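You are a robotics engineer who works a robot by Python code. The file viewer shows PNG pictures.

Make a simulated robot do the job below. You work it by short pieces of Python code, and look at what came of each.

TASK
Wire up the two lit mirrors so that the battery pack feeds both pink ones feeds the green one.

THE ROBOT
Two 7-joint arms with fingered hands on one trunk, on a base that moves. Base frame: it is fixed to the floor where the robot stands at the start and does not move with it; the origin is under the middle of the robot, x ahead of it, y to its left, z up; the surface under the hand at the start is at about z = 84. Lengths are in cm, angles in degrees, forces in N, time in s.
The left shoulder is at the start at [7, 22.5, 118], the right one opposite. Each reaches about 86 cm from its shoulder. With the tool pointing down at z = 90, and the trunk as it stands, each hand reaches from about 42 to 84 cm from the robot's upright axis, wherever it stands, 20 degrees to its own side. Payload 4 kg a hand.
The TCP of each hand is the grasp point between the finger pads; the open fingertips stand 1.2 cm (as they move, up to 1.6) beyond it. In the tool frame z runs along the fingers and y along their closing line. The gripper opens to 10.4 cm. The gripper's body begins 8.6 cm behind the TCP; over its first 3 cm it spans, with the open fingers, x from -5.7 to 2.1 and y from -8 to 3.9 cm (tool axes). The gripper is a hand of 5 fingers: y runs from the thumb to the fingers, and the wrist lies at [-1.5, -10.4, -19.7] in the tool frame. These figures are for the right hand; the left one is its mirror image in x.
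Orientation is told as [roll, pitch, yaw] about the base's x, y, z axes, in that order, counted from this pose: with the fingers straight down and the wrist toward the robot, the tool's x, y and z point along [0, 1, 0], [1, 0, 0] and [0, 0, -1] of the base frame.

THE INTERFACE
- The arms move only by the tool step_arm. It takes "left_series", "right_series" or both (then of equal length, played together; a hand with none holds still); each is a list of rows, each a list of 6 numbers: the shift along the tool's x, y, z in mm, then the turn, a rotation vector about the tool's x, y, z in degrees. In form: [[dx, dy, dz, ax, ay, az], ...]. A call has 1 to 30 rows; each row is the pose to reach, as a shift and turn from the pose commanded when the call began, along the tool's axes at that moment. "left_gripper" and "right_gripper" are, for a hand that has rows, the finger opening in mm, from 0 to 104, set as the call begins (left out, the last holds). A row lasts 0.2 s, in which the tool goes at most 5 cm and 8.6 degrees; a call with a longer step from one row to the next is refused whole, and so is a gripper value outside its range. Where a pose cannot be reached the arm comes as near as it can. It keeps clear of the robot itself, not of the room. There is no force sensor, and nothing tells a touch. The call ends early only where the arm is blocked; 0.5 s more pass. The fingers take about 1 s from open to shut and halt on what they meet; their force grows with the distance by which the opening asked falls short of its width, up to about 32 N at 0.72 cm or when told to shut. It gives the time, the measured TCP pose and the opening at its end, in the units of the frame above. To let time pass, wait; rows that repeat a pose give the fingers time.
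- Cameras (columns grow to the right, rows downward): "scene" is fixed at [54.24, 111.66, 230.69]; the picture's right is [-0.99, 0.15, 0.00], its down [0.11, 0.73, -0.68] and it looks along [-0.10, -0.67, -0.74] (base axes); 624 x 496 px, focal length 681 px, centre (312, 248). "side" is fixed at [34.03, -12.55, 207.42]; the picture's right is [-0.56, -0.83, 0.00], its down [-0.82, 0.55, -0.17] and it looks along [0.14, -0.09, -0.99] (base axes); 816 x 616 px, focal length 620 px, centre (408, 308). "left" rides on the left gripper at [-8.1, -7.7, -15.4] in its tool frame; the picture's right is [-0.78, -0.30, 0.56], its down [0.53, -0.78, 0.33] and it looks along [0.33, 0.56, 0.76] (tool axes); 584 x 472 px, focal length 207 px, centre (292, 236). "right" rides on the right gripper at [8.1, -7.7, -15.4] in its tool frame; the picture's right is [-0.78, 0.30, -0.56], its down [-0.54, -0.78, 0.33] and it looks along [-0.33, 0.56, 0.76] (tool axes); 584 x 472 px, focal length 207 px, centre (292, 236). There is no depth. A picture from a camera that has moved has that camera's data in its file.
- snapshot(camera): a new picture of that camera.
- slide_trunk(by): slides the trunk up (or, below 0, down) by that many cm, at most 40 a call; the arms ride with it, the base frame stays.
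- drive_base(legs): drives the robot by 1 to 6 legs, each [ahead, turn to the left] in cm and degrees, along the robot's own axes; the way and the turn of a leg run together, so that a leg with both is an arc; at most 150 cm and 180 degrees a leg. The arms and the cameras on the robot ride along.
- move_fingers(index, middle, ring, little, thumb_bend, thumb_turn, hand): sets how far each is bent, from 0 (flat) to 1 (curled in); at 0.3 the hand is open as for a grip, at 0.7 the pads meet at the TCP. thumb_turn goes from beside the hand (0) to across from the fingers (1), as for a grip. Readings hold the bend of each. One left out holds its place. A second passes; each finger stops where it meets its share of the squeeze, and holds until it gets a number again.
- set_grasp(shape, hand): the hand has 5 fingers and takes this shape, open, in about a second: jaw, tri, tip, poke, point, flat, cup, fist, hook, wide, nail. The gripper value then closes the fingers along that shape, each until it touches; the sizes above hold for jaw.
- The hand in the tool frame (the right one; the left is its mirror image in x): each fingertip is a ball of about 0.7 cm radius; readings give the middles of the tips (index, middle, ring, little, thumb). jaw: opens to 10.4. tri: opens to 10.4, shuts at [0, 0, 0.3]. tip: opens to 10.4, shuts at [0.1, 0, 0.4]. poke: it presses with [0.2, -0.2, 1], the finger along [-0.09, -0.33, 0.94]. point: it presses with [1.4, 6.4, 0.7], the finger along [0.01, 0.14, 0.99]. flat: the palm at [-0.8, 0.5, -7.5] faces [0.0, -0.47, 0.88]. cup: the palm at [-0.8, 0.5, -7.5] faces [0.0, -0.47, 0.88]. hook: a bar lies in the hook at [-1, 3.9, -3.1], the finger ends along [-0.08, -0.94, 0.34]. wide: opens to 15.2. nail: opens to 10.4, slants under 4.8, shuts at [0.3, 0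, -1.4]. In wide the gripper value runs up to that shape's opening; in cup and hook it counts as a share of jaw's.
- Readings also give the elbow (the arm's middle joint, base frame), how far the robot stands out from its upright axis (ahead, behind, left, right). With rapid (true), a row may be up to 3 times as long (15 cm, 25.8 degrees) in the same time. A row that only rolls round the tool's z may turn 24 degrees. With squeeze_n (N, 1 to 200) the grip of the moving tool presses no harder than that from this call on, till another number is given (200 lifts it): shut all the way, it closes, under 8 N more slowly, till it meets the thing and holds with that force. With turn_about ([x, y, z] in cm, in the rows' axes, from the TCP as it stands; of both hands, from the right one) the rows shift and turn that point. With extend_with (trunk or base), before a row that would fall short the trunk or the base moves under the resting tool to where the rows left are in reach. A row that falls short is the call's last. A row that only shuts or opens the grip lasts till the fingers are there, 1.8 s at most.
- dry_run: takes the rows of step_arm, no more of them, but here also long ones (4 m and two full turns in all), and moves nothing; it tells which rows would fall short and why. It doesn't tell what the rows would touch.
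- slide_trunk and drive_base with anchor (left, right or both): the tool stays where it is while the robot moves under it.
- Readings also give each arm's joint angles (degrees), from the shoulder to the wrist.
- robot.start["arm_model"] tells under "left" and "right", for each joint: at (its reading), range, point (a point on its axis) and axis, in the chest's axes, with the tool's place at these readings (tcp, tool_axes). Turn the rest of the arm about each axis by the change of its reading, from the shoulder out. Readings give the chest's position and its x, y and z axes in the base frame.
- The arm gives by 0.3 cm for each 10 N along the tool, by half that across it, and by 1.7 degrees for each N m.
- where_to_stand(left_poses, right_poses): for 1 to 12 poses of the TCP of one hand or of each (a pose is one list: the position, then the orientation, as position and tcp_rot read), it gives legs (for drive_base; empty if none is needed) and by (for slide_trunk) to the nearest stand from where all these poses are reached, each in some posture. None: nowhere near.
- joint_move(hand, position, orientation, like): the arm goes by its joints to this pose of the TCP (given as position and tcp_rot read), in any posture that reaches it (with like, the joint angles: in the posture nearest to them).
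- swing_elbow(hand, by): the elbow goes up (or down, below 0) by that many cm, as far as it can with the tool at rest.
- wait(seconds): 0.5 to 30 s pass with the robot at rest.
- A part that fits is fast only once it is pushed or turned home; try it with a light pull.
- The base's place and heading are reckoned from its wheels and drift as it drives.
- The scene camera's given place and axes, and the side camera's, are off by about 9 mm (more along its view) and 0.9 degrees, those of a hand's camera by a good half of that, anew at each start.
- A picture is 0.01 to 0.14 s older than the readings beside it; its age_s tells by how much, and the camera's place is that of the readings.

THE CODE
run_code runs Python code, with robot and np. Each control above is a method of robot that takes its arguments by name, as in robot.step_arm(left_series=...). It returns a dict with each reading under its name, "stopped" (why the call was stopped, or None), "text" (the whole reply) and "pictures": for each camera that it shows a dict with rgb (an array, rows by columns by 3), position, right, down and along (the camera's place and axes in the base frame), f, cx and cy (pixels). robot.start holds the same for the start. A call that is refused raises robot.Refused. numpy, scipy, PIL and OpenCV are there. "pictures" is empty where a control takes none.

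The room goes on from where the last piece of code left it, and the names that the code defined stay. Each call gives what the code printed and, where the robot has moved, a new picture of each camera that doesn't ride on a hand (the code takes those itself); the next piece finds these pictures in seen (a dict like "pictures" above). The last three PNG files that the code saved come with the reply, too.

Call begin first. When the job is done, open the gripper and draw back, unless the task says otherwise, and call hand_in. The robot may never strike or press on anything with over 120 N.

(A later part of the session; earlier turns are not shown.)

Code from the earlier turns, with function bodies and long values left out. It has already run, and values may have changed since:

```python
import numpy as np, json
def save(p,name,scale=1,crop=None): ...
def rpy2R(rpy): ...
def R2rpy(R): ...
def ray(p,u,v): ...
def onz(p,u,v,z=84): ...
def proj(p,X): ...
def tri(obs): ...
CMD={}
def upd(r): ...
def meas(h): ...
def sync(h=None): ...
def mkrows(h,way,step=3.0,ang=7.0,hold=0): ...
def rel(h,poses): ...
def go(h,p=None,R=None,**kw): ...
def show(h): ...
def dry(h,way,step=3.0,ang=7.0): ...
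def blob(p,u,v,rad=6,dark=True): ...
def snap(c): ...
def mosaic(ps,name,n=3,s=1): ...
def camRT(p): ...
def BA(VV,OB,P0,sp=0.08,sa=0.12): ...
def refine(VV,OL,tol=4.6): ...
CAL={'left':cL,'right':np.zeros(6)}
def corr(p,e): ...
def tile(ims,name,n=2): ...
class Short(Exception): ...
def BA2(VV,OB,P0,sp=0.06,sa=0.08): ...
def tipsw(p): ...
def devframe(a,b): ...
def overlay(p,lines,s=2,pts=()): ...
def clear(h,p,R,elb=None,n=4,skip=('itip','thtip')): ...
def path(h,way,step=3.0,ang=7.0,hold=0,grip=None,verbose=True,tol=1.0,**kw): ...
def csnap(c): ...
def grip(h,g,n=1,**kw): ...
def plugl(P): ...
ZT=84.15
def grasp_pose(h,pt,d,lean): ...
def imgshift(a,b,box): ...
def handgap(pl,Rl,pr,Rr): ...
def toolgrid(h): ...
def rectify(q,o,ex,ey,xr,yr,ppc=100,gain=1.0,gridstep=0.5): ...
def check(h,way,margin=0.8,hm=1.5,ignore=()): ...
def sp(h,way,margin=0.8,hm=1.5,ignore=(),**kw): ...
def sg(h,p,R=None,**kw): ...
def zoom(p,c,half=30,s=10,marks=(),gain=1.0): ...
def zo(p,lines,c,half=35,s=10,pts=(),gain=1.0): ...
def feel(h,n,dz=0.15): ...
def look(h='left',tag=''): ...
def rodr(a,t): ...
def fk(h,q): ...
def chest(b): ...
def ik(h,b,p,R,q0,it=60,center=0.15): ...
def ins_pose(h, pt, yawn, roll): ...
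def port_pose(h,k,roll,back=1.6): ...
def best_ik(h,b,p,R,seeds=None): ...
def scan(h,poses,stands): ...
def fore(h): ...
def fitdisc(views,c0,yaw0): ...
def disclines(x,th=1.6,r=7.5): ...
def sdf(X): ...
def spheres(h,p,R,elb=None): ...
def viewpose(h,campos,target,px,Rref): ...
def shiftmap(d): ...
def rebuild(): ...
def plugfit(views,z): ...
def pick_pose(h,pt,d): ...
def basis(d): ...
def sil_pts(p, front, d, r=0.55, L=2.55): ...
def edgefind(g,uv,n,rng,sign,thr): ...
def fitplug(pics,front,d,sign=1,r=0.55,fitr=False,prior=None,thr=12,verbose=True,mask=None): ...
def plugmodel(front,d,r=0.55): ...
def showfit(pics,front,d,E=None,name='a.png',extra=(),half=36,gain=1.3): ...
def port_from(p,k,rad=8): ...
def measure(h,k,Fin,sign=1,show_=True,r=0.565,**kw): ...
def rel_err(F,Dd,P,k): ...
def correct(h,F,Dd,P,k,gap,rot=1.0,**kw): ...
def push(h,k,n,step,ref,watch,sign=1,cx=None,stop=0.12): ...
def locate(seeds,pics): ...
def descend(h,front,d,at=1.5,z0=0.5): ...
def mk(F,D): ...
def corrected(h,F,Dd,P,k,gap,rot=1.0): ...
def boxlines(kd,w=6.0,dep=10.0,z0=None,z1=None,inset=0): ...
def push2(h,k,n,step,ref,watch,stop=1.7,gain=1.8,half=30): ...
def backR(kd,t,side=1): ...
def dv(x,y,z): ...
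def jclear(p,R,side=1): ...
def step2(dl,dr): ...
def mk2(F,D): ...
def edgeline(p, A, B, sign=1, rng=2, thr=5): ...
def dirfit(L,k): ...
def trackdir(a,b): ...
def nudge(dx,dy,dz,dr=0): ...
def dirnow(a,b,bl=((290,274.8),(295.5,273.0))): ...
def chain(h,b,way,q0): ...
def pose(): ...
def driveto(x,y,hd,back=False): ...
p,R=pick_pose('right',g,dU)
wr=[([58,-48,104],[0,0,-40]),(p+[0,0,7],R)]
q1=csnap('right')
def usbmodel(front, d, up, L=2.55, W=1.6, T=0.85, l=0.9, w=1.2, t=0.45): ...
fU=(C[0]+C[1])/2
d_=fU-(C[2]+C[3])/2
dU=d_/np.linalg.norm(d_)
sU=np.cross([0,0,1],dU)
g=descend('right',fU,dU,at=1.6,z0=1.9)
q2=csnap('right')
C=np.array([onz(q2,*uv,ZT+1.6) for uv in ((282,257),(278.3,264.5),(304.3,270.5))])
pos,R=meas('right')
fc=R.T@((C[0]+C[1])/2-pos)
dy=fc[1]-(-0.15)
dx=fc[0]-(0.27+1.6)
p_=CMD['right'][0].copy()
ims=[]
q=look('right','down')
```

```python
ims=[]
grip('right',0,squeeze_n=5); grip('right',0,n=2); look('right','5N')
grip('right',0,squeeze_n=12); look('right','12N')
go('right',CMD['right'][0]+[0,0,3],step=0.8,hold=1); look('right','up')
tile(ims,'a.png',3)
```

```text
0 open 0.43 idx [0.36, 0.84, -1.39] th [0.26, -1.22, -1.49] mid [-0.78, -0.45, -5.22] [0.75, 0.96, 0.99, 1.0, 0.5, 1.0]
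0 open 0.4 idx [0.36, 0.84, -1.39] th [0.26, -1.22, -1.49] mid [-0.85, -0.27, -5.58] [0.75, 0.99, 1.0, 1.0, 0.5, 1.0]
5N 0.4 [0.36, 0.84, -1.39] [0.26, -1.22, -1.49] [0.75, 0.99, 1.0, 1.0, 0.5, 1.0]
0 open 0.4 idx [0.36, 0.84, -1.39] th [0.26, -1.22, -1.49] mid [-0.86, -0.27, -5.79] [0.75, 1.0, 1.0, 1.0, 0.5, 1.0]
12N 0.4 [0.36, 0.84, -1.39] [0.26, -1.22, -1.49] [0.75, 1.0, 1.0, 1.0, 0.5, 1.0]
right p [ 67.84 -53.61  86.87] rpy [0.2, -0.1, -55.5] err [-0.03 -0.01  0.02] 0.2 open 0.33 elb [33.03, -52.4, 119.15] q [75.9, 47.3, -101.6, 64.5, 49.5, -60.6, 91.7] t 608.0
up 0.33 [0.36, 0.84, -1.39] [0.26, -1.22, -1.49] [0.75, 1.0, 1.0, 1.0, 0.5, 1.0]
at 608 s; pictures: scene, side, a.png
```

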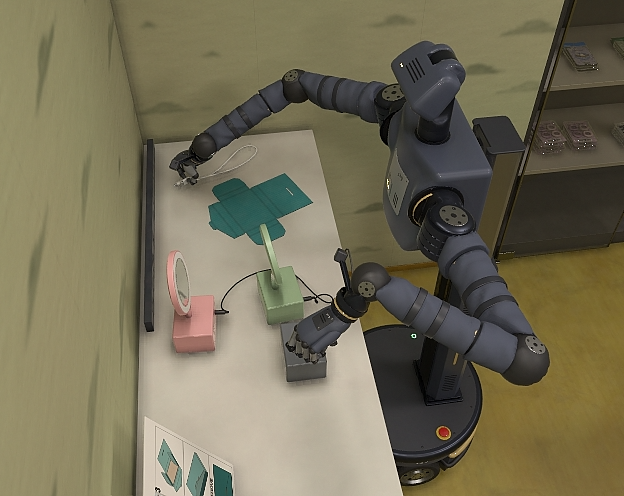

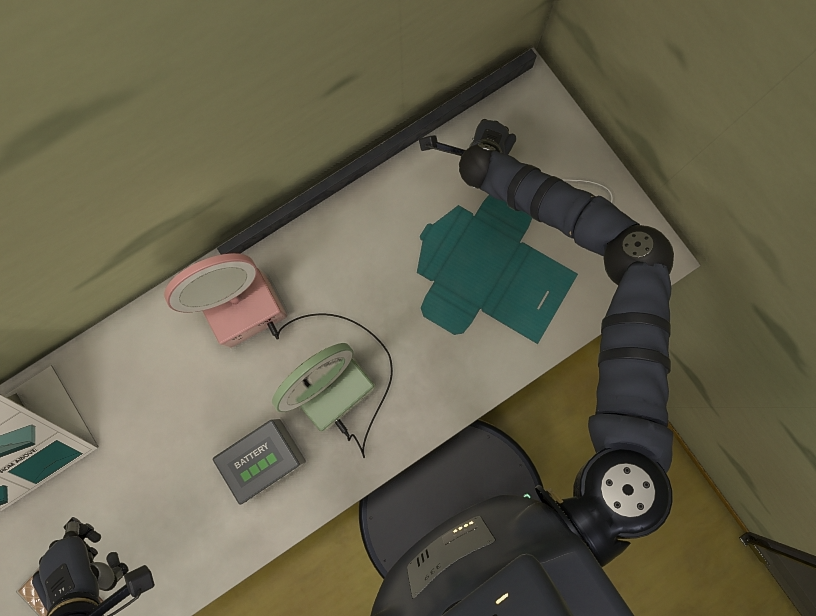

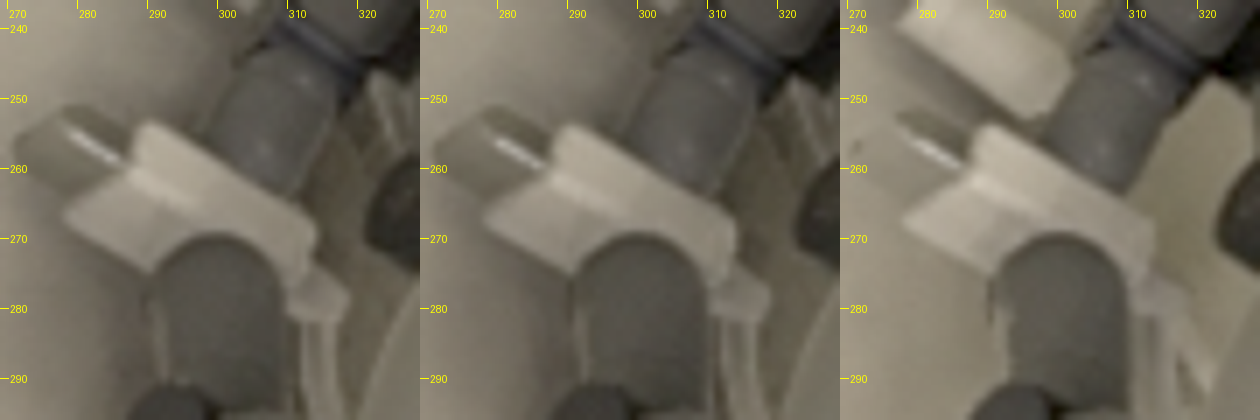

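```python
ims=[]
wr=[([65,-54,100],[20,0,-55]),([60,-55,124],[55,0,-55])]
dry('right',wr); sp('right',wr,step=3); look('right','124')
r=upd(robot.slide_trunk(by=17)); sync(); show('right'); show('left'); q=look('right','141')
tile(ims,'a.png',3); save(q,'b.png',1.5)
r=dry('right',[([59,-54,162],[72,0,-50])])
```

```text
every row is in reach
right fingertips at the last pose, as now bent (base frame): [[59.7, -56.1, 125.2], [55.5, -57.7, 126.7], [54.2, -58.5, 125.8], [53.2, -59.1, 125.1], [58.4, -54.6, 125.2]]
right p [ 59.97 -54.87 124.15] rpy [55.1, -0.1, -55.1] err [-0.03  0.13  0.15] 0.2 open 0.39 elb [10.59, -61.92, 126.09] q [91.2, 91.8, -75.4, 107.2, 67.0, -47.7, 97.4] t 611.3
124 0.39 [0.54, 0.73, -1.31] [0.19, -1.24, -1.48] [0.75, 1.0, 1.0, 1.0, 0.5, 1.0]
right p [ 60.12 -55.   141.08] rpy [55.0, 0.0, -55.0] err [0. 0. 0.] 0.0 open 0.4 elb [10.63, -62.18, 142.9] q [91.3, 91.8, -75.6, 107.1, 67.2, -47.6, 97.2] t 614.9
left p [ 42.55  33.62 130.79] rpy [-0.1, 0.0, 9.9] err [0. 0. 0.] 0.0 open 2.28 elb [6.66, 48.76, 142.42] q [97.6, 102.2, -77.9, 134.8, 77.1, -78.0, 44.4] t 614.9
141 0.4 [0.57, 0.72, -1.4] [0.35, -1.2, -1.5] [0.76, 1.0, 1.0, 1.0, 0.5, 1.0]
every row is in reach
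right fingertips at the last pose, as now bent (base frame): [[58.4, -55.2, 163.0], [54.2, -57.6, 163.1], [53.1, -58.2, 161.6], [52.5, -58.6, 160.7], [57.1, -54.0, 162.9]]
at 616 s; pictures: scene, side, a.png, b.png
```

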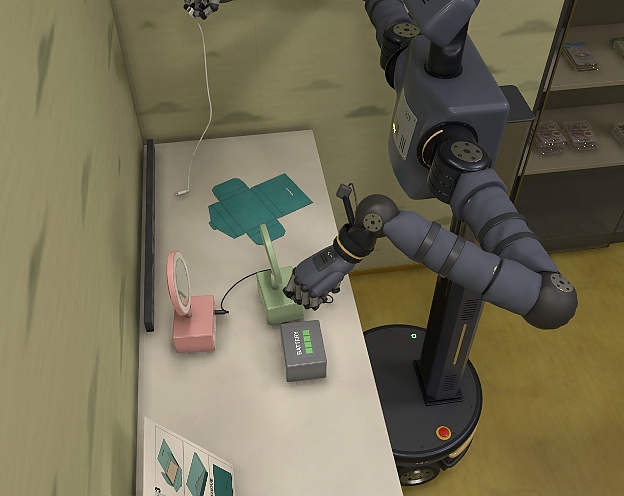

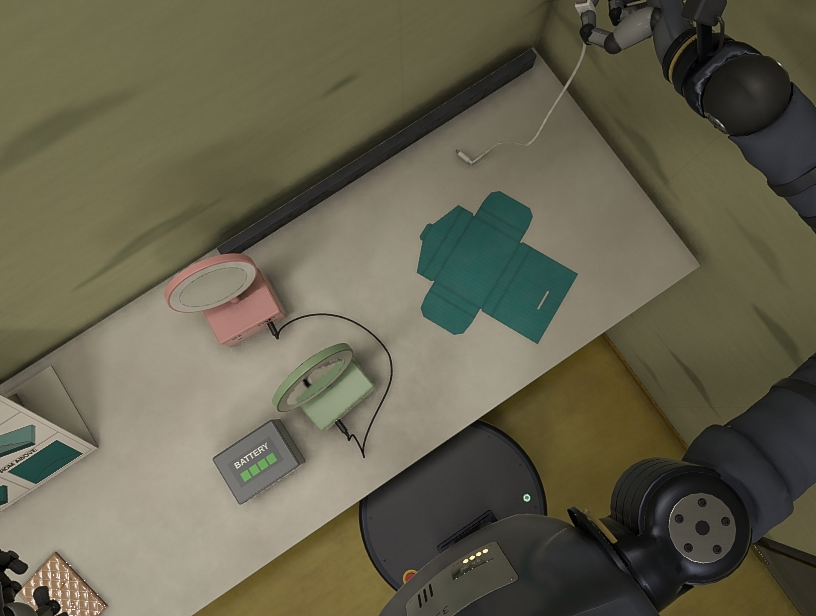

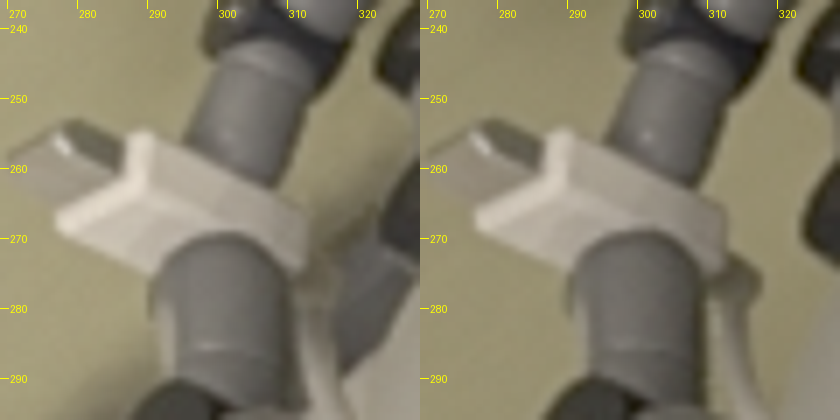

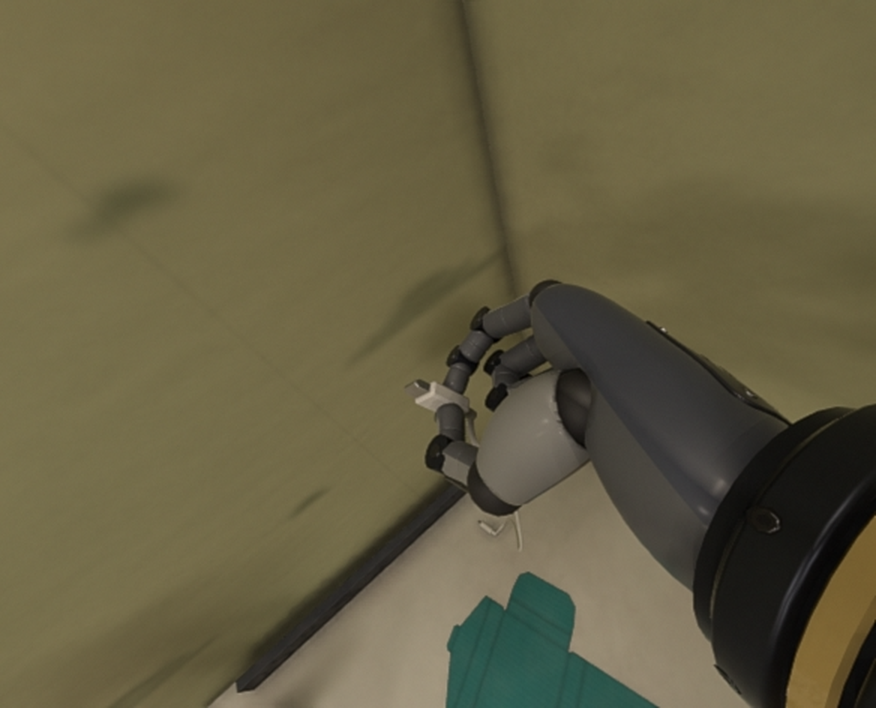

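```python
ims=[]
go('right',[62,-53,148],[62,0,-53],step=1.5); go('right',[59,-53,163],[72,0,-50],step=2.0,hold=2); look('right','163')
r=upd(robot.drive_base(legs=[[-17,0]])); sync(); print(r.get('stopped'),pose()); upd(robot.wait(seconds=2)); look('right','b'); show('right')
tile(ims,'a.png',3)
```

```text
right p [ 61.83 -53.01 148.1 ] rpy [62.1, 0.1, -53.0] err [-0.17 -0.01  0.1 ] 0.1 open 0.27 elb [13.45, -61.74, 143.54] q [94.4, 86.8, -70.0, 103.2, 71.4, -49.7, 96.9] t 617.3
right p [ 58.67 -52.94 163.22] rpy [71.9, 0.1, -50.4] err [-0.33  0.06  0.22] 0.4 open 0.29 elb [16.56, -61.33, 145.49] q [104.3, 80.4, -57.1, 93.9, 81.0, -62.5, 90.6] t 619.9
163 0.29 [0.65, 0.72, -1.35] [0.44, -1.06, -1.5] [0.75, 1.0, 1.0, 1.0, 0.5, 1.0]
None [-13.08  -6.25  -0.9 ]
b 0.29 [0.65, 0.72, -1.35] [0.44, -1.06, -1.5] [0.75, 1.0, 1.0, 1.0, 0.5, 1.0]
right p [ 41.76 -52.7  163.17] rpy [71.9, 0.2, -50.2] err [-0.57  0.09  0.17] 0.2 open 0.29 elb [-0.43, -60.94, 145.37] q [104.2, 80.5, -57.1, 94.0, 81.0, -62.4, 90.7] t 624.7
at 626 s; pictures: scene, side, a.png
```

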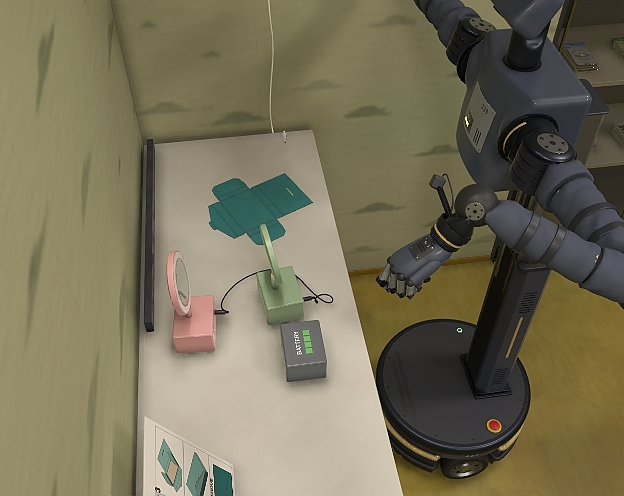

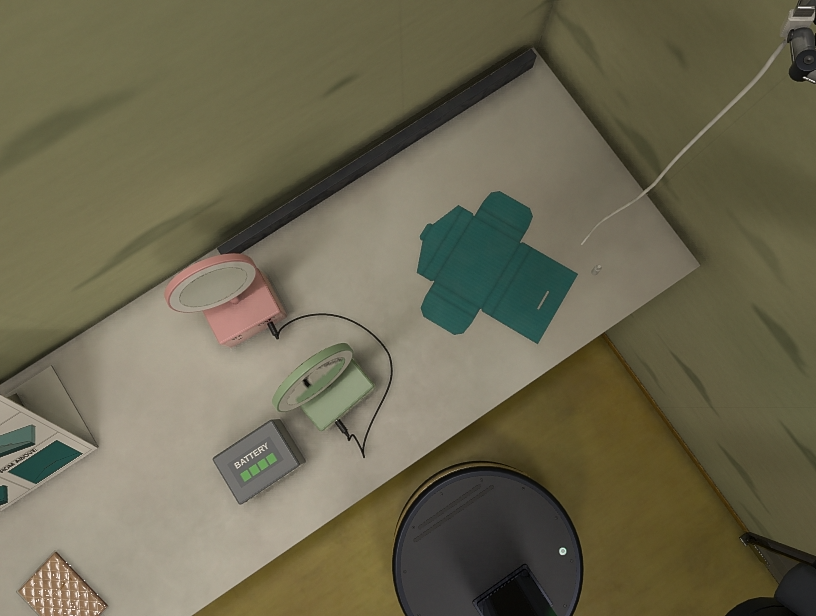

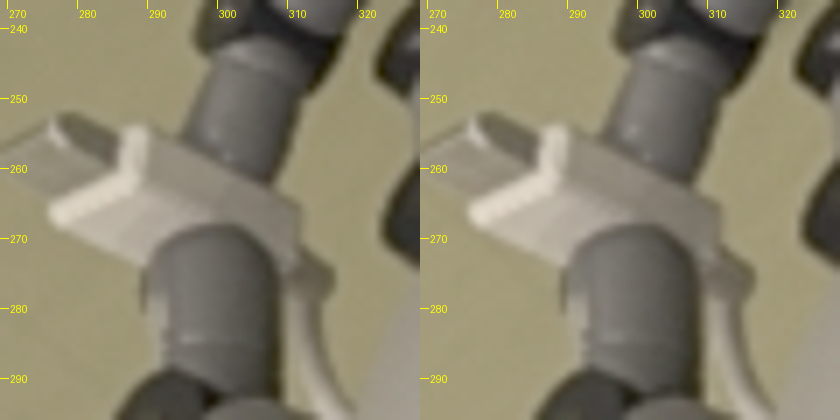

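```python
for i in range(3):
    s=snap('side'); c=snap('scene'); 
    if i==0: s1,c1=s,c
    ims=[zoom(s,(592,262),30,6,gain=1.0),zoom(c,(282,135),30,6)] if i==0 else ims+[zoom(s,(592,262),30,6),zoom(c,(282,135),30,6)]
    upd(robot.wait(seconds=0.5))
tile(ims,'a.png',6)
X,e=tri([(corr(seen['side'],CAL['side']) if 'side' in CAL else seen['side'],596,270),(corr(seen['scene'],CAL['scene']) if 'scene' in CAL else seen['scene'],284,138)]); print(X,e,np.linalg.norm(X[:2]-pose()[:2]),list(CAL))
```

```text
[ 37.24 -55.02  98.87] [array([-2.3, -4.8]), array([3.1, 0.2])] 70.07501174414193 ['left', 'right']
at 636 s; pictures: scene, side
```

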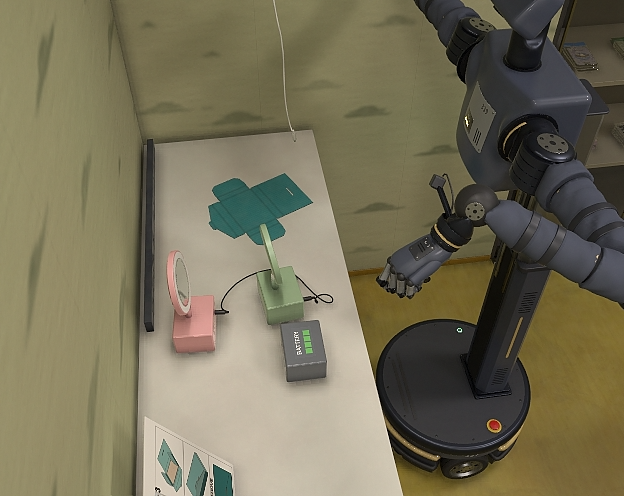

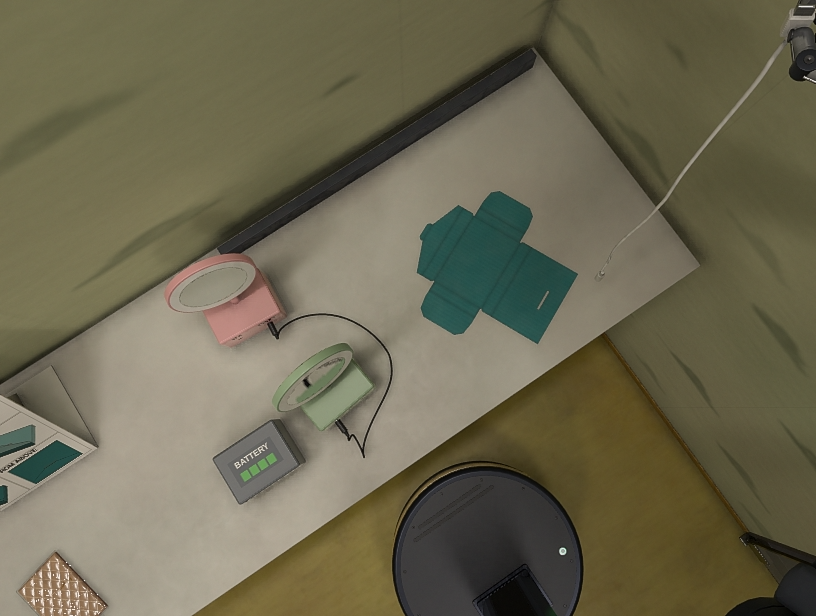

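```python
r=upd(robot.drive_base(legs=[[0,67]])); sync(); print(r.get('stopped'),pose()); ims=[]; look('right','c'); show('right'); show('left'); tile(ims,'a.png')
```

```text
None [-13.18  -5.86  66.4 ]
c 0.26 [0.65, 0.72, -1.35] [0.44, -1.06, -1.5] [0.75, 1.0, 1.0, 1.0, 0.5, 1.0]
right p [ 51.12  26.5  163.28] rpy [72.0, 0.1, 16.9] err [0. 0. 0.] 0.0 open 0.26 elb [42.3, -15.95, 145.44] q [104.0, 80.5, -57.0, 94.1, 80.9, -62.4, 90.8] t 643.5
left p [-34.76  45.3  130.92] rpy [-0.1, -0.1, 77.0] err [0. 0. 0.] 0.0 open 2.28 elb [-62.64, 17.77, 142.0] q [97.5, 102.1, -77.7, 134.8, 77.2, -78.1, 44.3] t 643.5
at 644 s; pictures: scene, side, a.png
```

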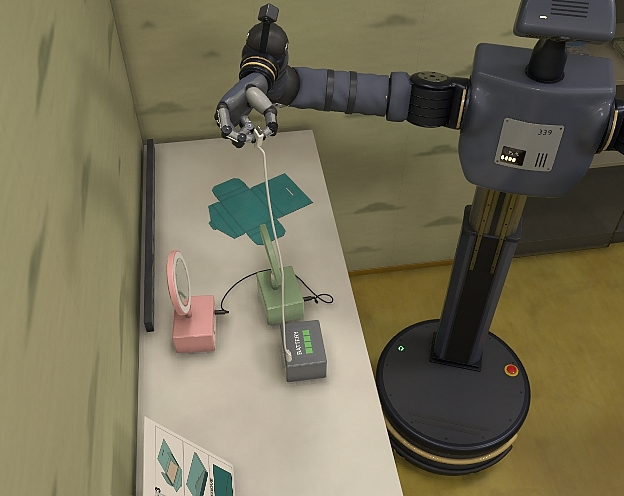

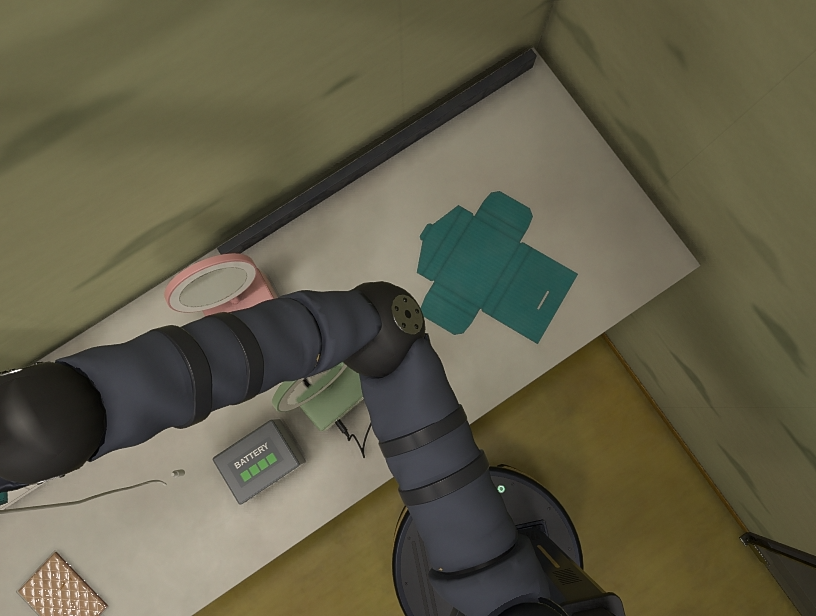

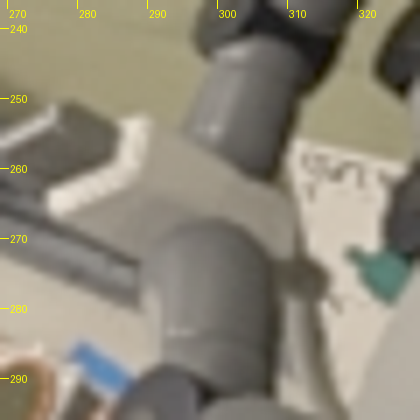

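```python
lay=[([58,22,153],[65,0,10],143),([58,24,147],[62,0,10],143),([58,37,136],[55,0,10],143),([52,46,125],[45,0,5],143),([41,49,114],[35,0,-10],135),([32,42,103],[20,15,-30],135),([31,34,94],[5,35,-45],135),([36,33,86.5],[0,45,-50],135)]
chain('right',pose(),lay,[104,80,-57,94,81,-62,91])
```

```text
[ 58  22 153] [65.  0. 10.] 143 err 0.0 m 47 [ 91.  94. -60.  97.  82. -51.  86.] [ 40. -22. 144.] [(19.6, 'wall', 'i1'), (31.5, 'gdisc', 'fore')]
   [ 58  24 147] [62.  0. 10.] 143 err 0.0 m 44 [ 84.  95. -63. 100.  77. -44.  89.] [ 40. -23. 144.] [(19.7, 'wall', 'i1'), (31.5, 'gdisc', 'fore')]
   [ 58  37 136] [55.  0. 10.] 143 err 0.0 m 56 [ 73.  74. -63.  88.  56. -43. 100.] [ 43. -11. 141.] [(19.7, 'wall', 'i1'), (24.2, 'gdisc', 'fore')]
   [ 52  46 125] [45.  0.  5.] 143 err 0.0 m 57 [ 62.  52. -56.  82.  31. -58. 110.] [ 41.  -1. 134.] [(16.8, 'sign', 'l'), (17.3, 'gdisc', 'fore')]
   [ 41  49 114] [ 35.   0. -10.] 135 err 0.0 m 23 [ 60.  31. -51.  83.  13. -92. 119.] [ 35.   9. 121.] [(12.6, 'gdisc', 'fore'), (16.5, 'sign', 'i2')]
   [ 32  42 103] [ 20.  15. -30.] 135 err 0.0 m 4 [  46.   22.  -42.   87.   15. -111.  134.] [ 30.   9. 114.] [(13.2, 'gdisc', 'fore'), (18.8, 'bbox', 'fore')]
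   [31 34 94] [  5.  35. -45.] 135 err 0.0 m 13 [  28.   30.  -28.   92.   35. -102.  139.] [ 31.  -1. 110.] [(8.5, 'bbox', 'i1'), (9.3, 'table', 'i2')]
   [36. 33. 86.] [  0.  45. -50.] 135 err 0.0 m 30 [ 24.  31. -22.  75.  43. -85. 126.] [ 31.  -3. 110.] [(0.9, 'table', 'i2'), (1.8, 'bbox', 'palmL')]
at 644 s; pictures: none, as the robot has not moved
```

```python
w1=[([58,23,152],[65,0,10]),([58.5,24,147],[62,0,10]),([58,38,136],[55,0,10]),([52,47,125],[42,5,5])]
r=dry('right',w1)
path('right',w1[:1],step=1.6,hold=2); path('right',w1[1:],step=1.8,hold=2)
ims=[]; q=look('right','d'); tile(ims,'a.png'); save(q,'b.png',1.5)
```

```text
every row is in reach
right fingertips at the last pose, as now bent (base frame): [[52.8, 46.6, 126.1], [52.5, 42.5, 128.7], [52.4, 40.6, 128.0], [52.4, 39.5, 127.6], [51.1, 46.2, 126.3]]
right p [ 57.98  22.9  151.86] rpy [65.2, 0.0, 10.0] err [-0.02 -0.1  -0.14] 0.2 open 0.26 elb [40.43, -22.15, 143.3] q [92.7, 92.7, -62.8, 97.3, 79.8, -50.4, 87.6] t 652.0
right p [ 51.92  46.88 124.79] rpy [41.8, 4.8, 4.9] err [-0.08 -0.12 -0.21] 0.3 open 0.26 elb [41.61, 0.86, 139.19] q [79.5, 52.0, -78.8, 75.9, 45.9, -55.2, 112.2] t 657.4
d 0.26 [0.65, 0.72, -1.35] [0.42, -1.21, -1.56] [0.75, 1.0, 1.0, 1.0, 0.5, 1.0]
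at 658 s; pictures: scene, side, a.png, b.png
```

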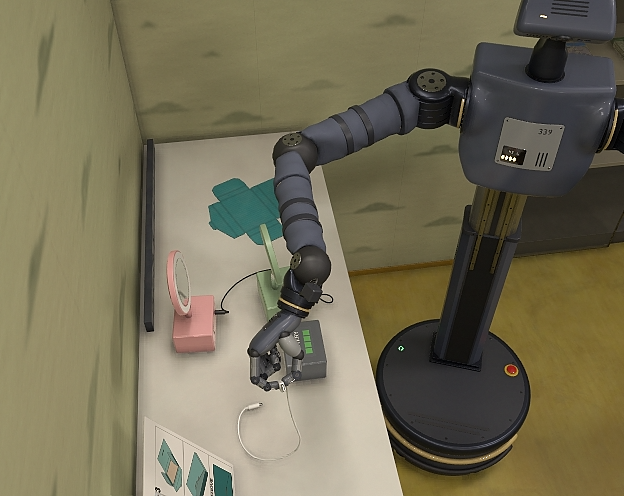

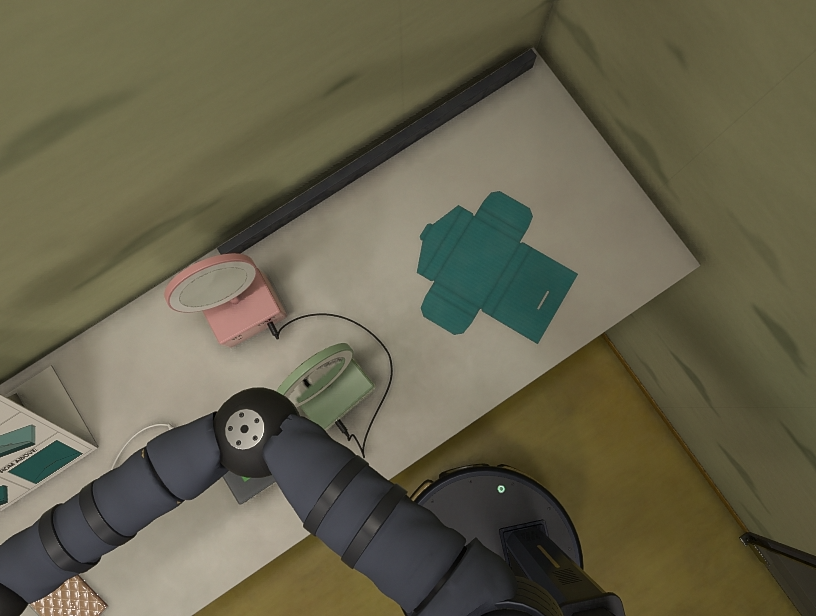

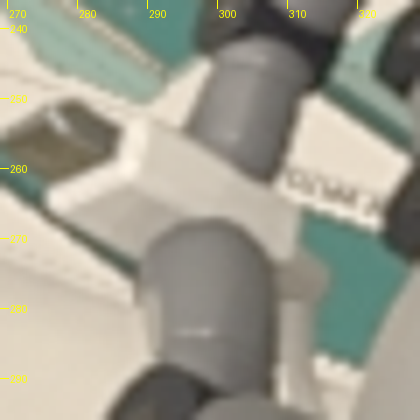

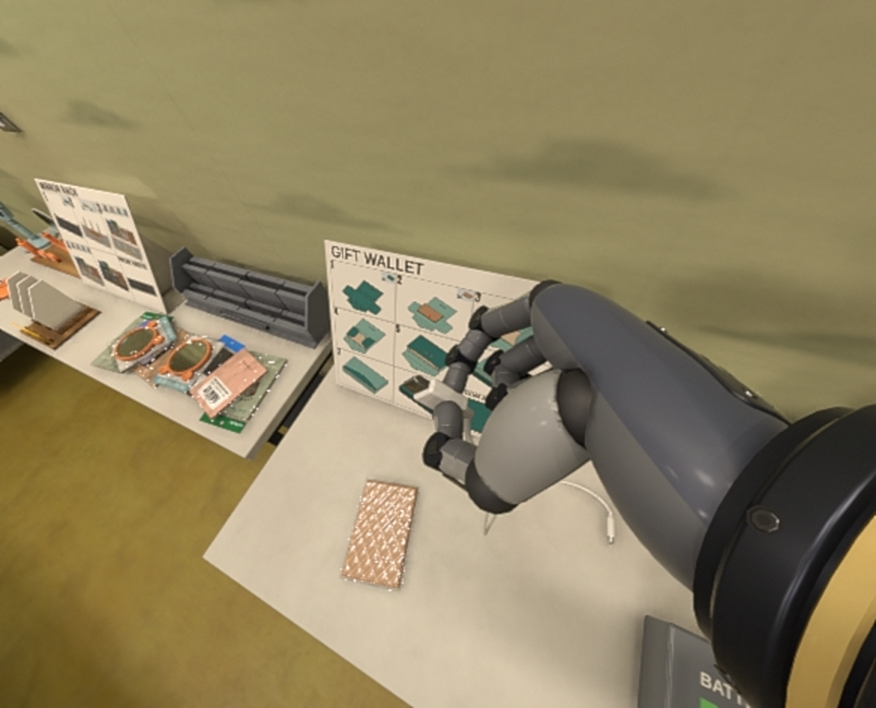

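```python
w2=[([42,49,114],[30,12,-10]),([33,44,103],[15,25,-30]),([31.5,37,94],[5,40,-45]),([35,35,88.5],[0,50,-50])]
print(check('right',w2)); r=dry('right',w2)
if 'every row' in r['text']:
    path('right',w2,step=1.8,hold=2); print(fore('right'))
    ims=[]; q=look('right','d'); save(q,'b.png',2)
```

```text
((2.5, 'table', 'i2'), (np.float64(55.0), 'cam', 'wrist'), np.True_)
every row is in reach
right fingertips at the last pose, as now bent (base frame): [[36.4, 34.2, 88.6], [37.2, 31.1, 92.3], [36.1, 29.6, 92.9], [35.4, 28.7, 93.2], [35.7, 34.9, 90.1]]
right p [34.98 34.82 88.26] rpy [0.0, 49.9, -50.2] err [-0.02 -0.18 -0.24] 0.2 open 0.26 elb [35.95, 0.39, 124.08] q [44.4, 40.2, -71.9, 60.8, 76.4, -53.7, 131.4] t 664.3
[(10.2, 'gdisc'), (14.4, 'bbox')]
d 0.26 [0.65, 0.72, -1.35] [0.42, -1.21, -1.56] [0.75, 1.0, 1.0, 1.0, 0.5, 1.0]
at 664 s; pictures: scene, side, b.png
```

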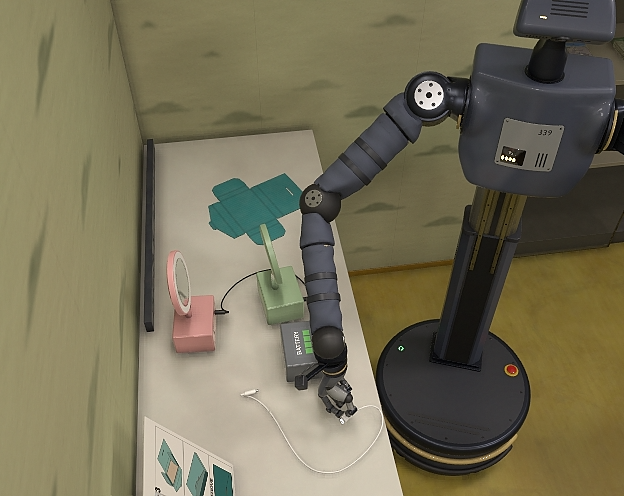

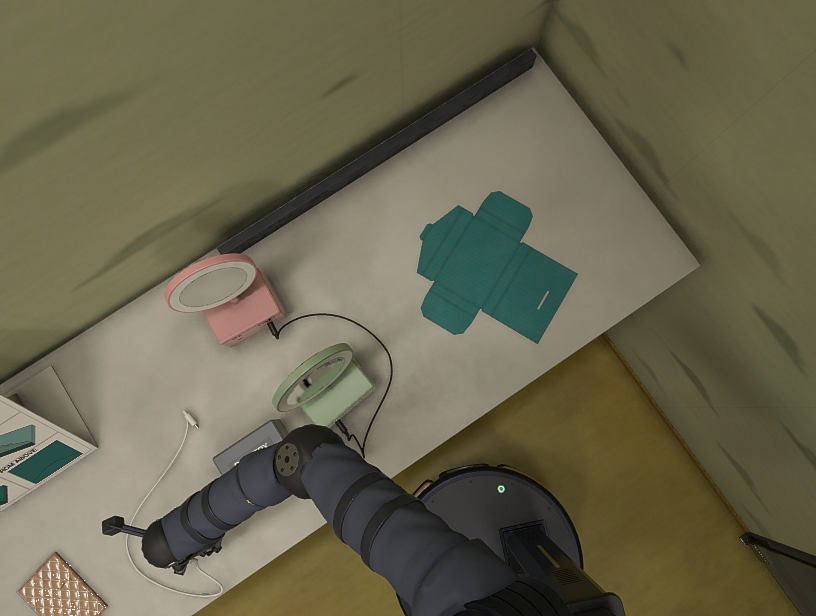

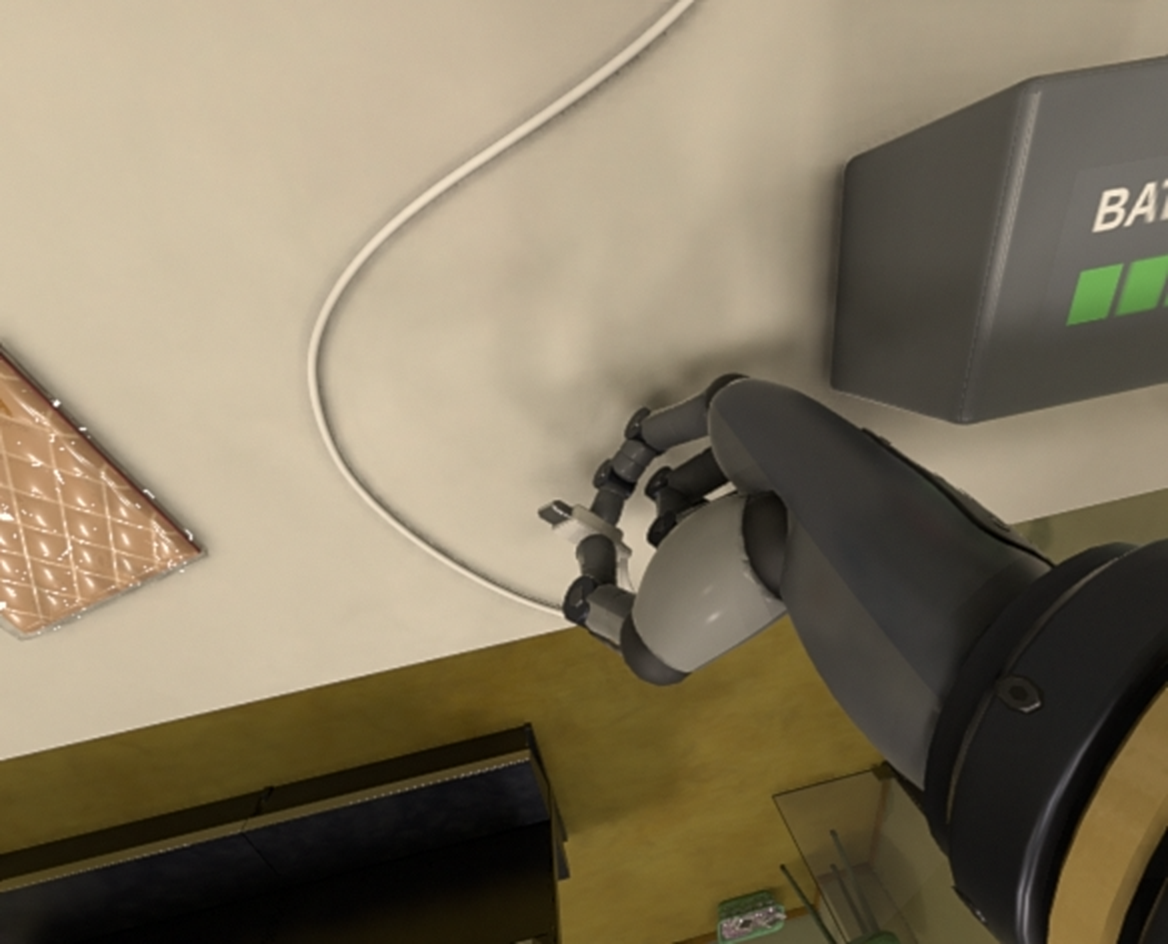

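```python
pz=np.array([39.5,35.5,86.75]); Rz_=rpy2R([0,50,-50]); print(clear('right',pz,Rz_))
path('right',[([39.5,35.5,88.5],Rz_),(pz,Rz_)],step=1.0,hold=2)
ims=[]; look('right','low')
grip('right',9,n=2); look('right','9'); grip('right',16,n=2); look('right','16'); grip('right',26,n=3); q=look('right','26')
tile(ims,'a.png',4)
```

```text
[(0.8, 'table', 'i2'), (4.0, 'bbox', 'palmL'), (8.9, 'sign', 'cam'), (20.3, 'gdisc', 'wrist')]
right p [39.58 35.39 86.79] rpy [0.0, 49.9, -50.2] err [ 0.08 -0.11  0.04] 0.2 open 0.26 elb [34.4, 2.85, 123.2] q [45.5, 35.2, -68.4, 44.3, 81.7, -54.3, 116.8] t 666.3
low 0.26 [0.65, 0.72, -1.35] [0.42, -1.21, -1.56] [0.75, 1.0, 1.0, 1.0, 0.5, 1.0]
9 open 0.74 idx [0.56, 0.85, -1.28] th [0.54, -1.35, -1.45] mid [-0.84, -0.18, -5.89] [0.75, 1.0, 1.0, 1.0, 0.5, 1.0]
9 0.74 [0.56, 0.85, -1.28] [0.54, -1.35, -1.45] [0.75, 1.0, 1.0, 1.0, 0.5, 1.0]
16 open 1.73 idx [0.29, 1.6, -1.45] th [0.11, -1.62, -1.54] mid [-0.88, -0.42, -4.91] [0.73, 0.93, 0.95, 0.97, 0.5, 1.0]
16 1.73 [0.29, 1.6, -1.45] [0.11, -1.62, -1.54] [0.73, 0.93, 0.95, 0.97, 0.5, 1.0]
26 open 2.56 idx [0.31, 2.03, -1.42] th [0.22, -2.12, -1.49] mid [-0.81, -0.46, -4.75] [0.71, 0.93, 0.95, 0.96, 0.5, 1.0]
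26 2.56 [0.31, 2.03, -1.42] [0.22, -2.12, -1.49] [0.71, 0.93, 0.95, 0.96, 0.5, 1.0]
at 670 s; pictures: scene, side, a.png
```

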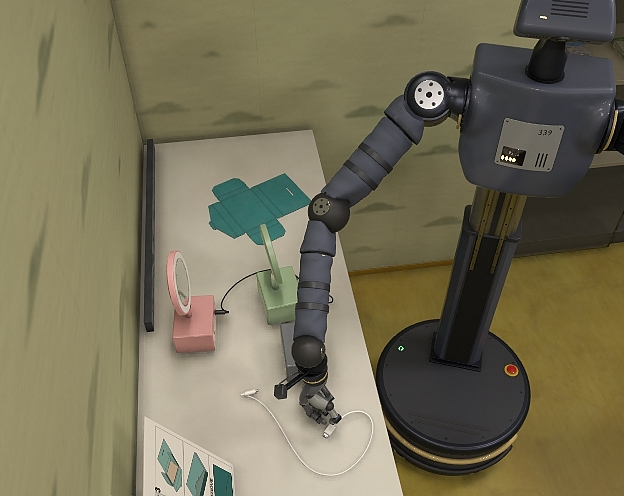

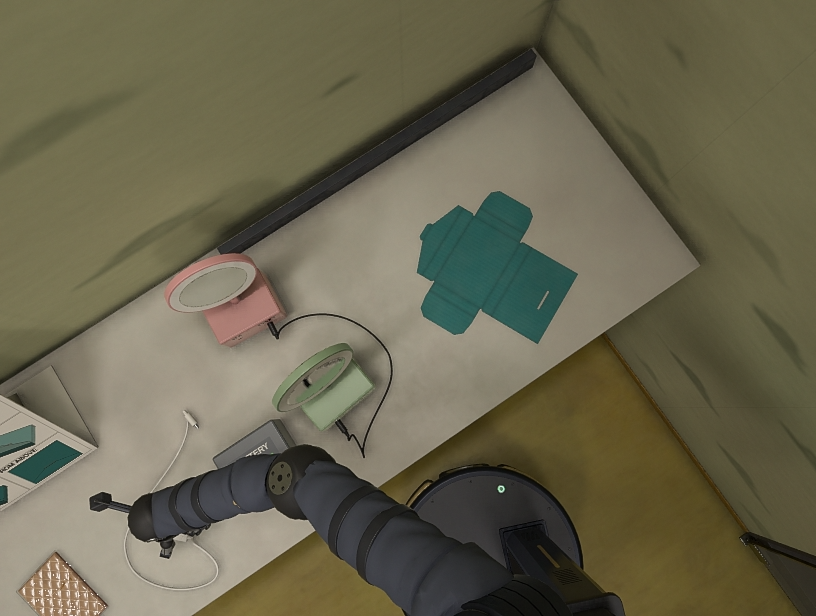

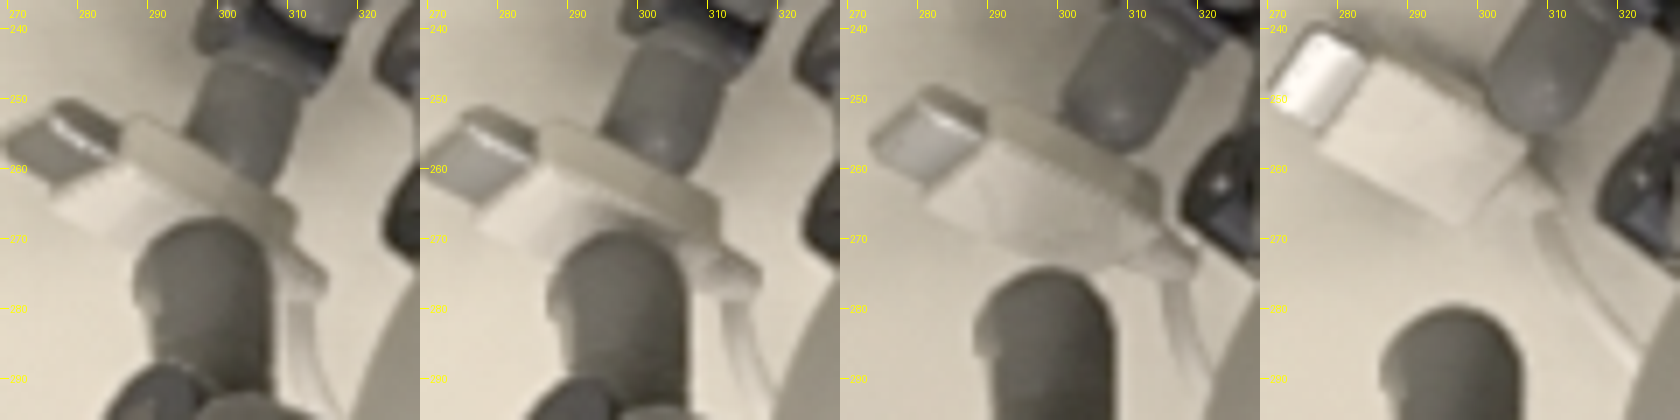

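```python
path('right',[(pz+[0.5,-0.6,2],Rz_),(pz+[0,0,8],[0,30,-45])],step=1.5,hold=2)
q=csnap('right'); save(q,'b.png',2)
s=snap('side'); c=snap('scene'); tile([zoom(s,(190,420),25,12,gain=1.0),zoom(q,proj(q,np.array([39,37,85.])),30,10)],'a.png')
```

```text
right p [39.57 35.4  94.63] rpy [0.0, 29.7, -45.1] err [ 0.07 -0.1  -0.12] 0.3 open 2.56 elb [36.74, 5.39, 128.47] q [58.0, 37.5, -79.2, 59.8, 67.0, -74.8, 135.9] t 671.9
at 672 s; pictures: scene, side, b.png, a.png
```

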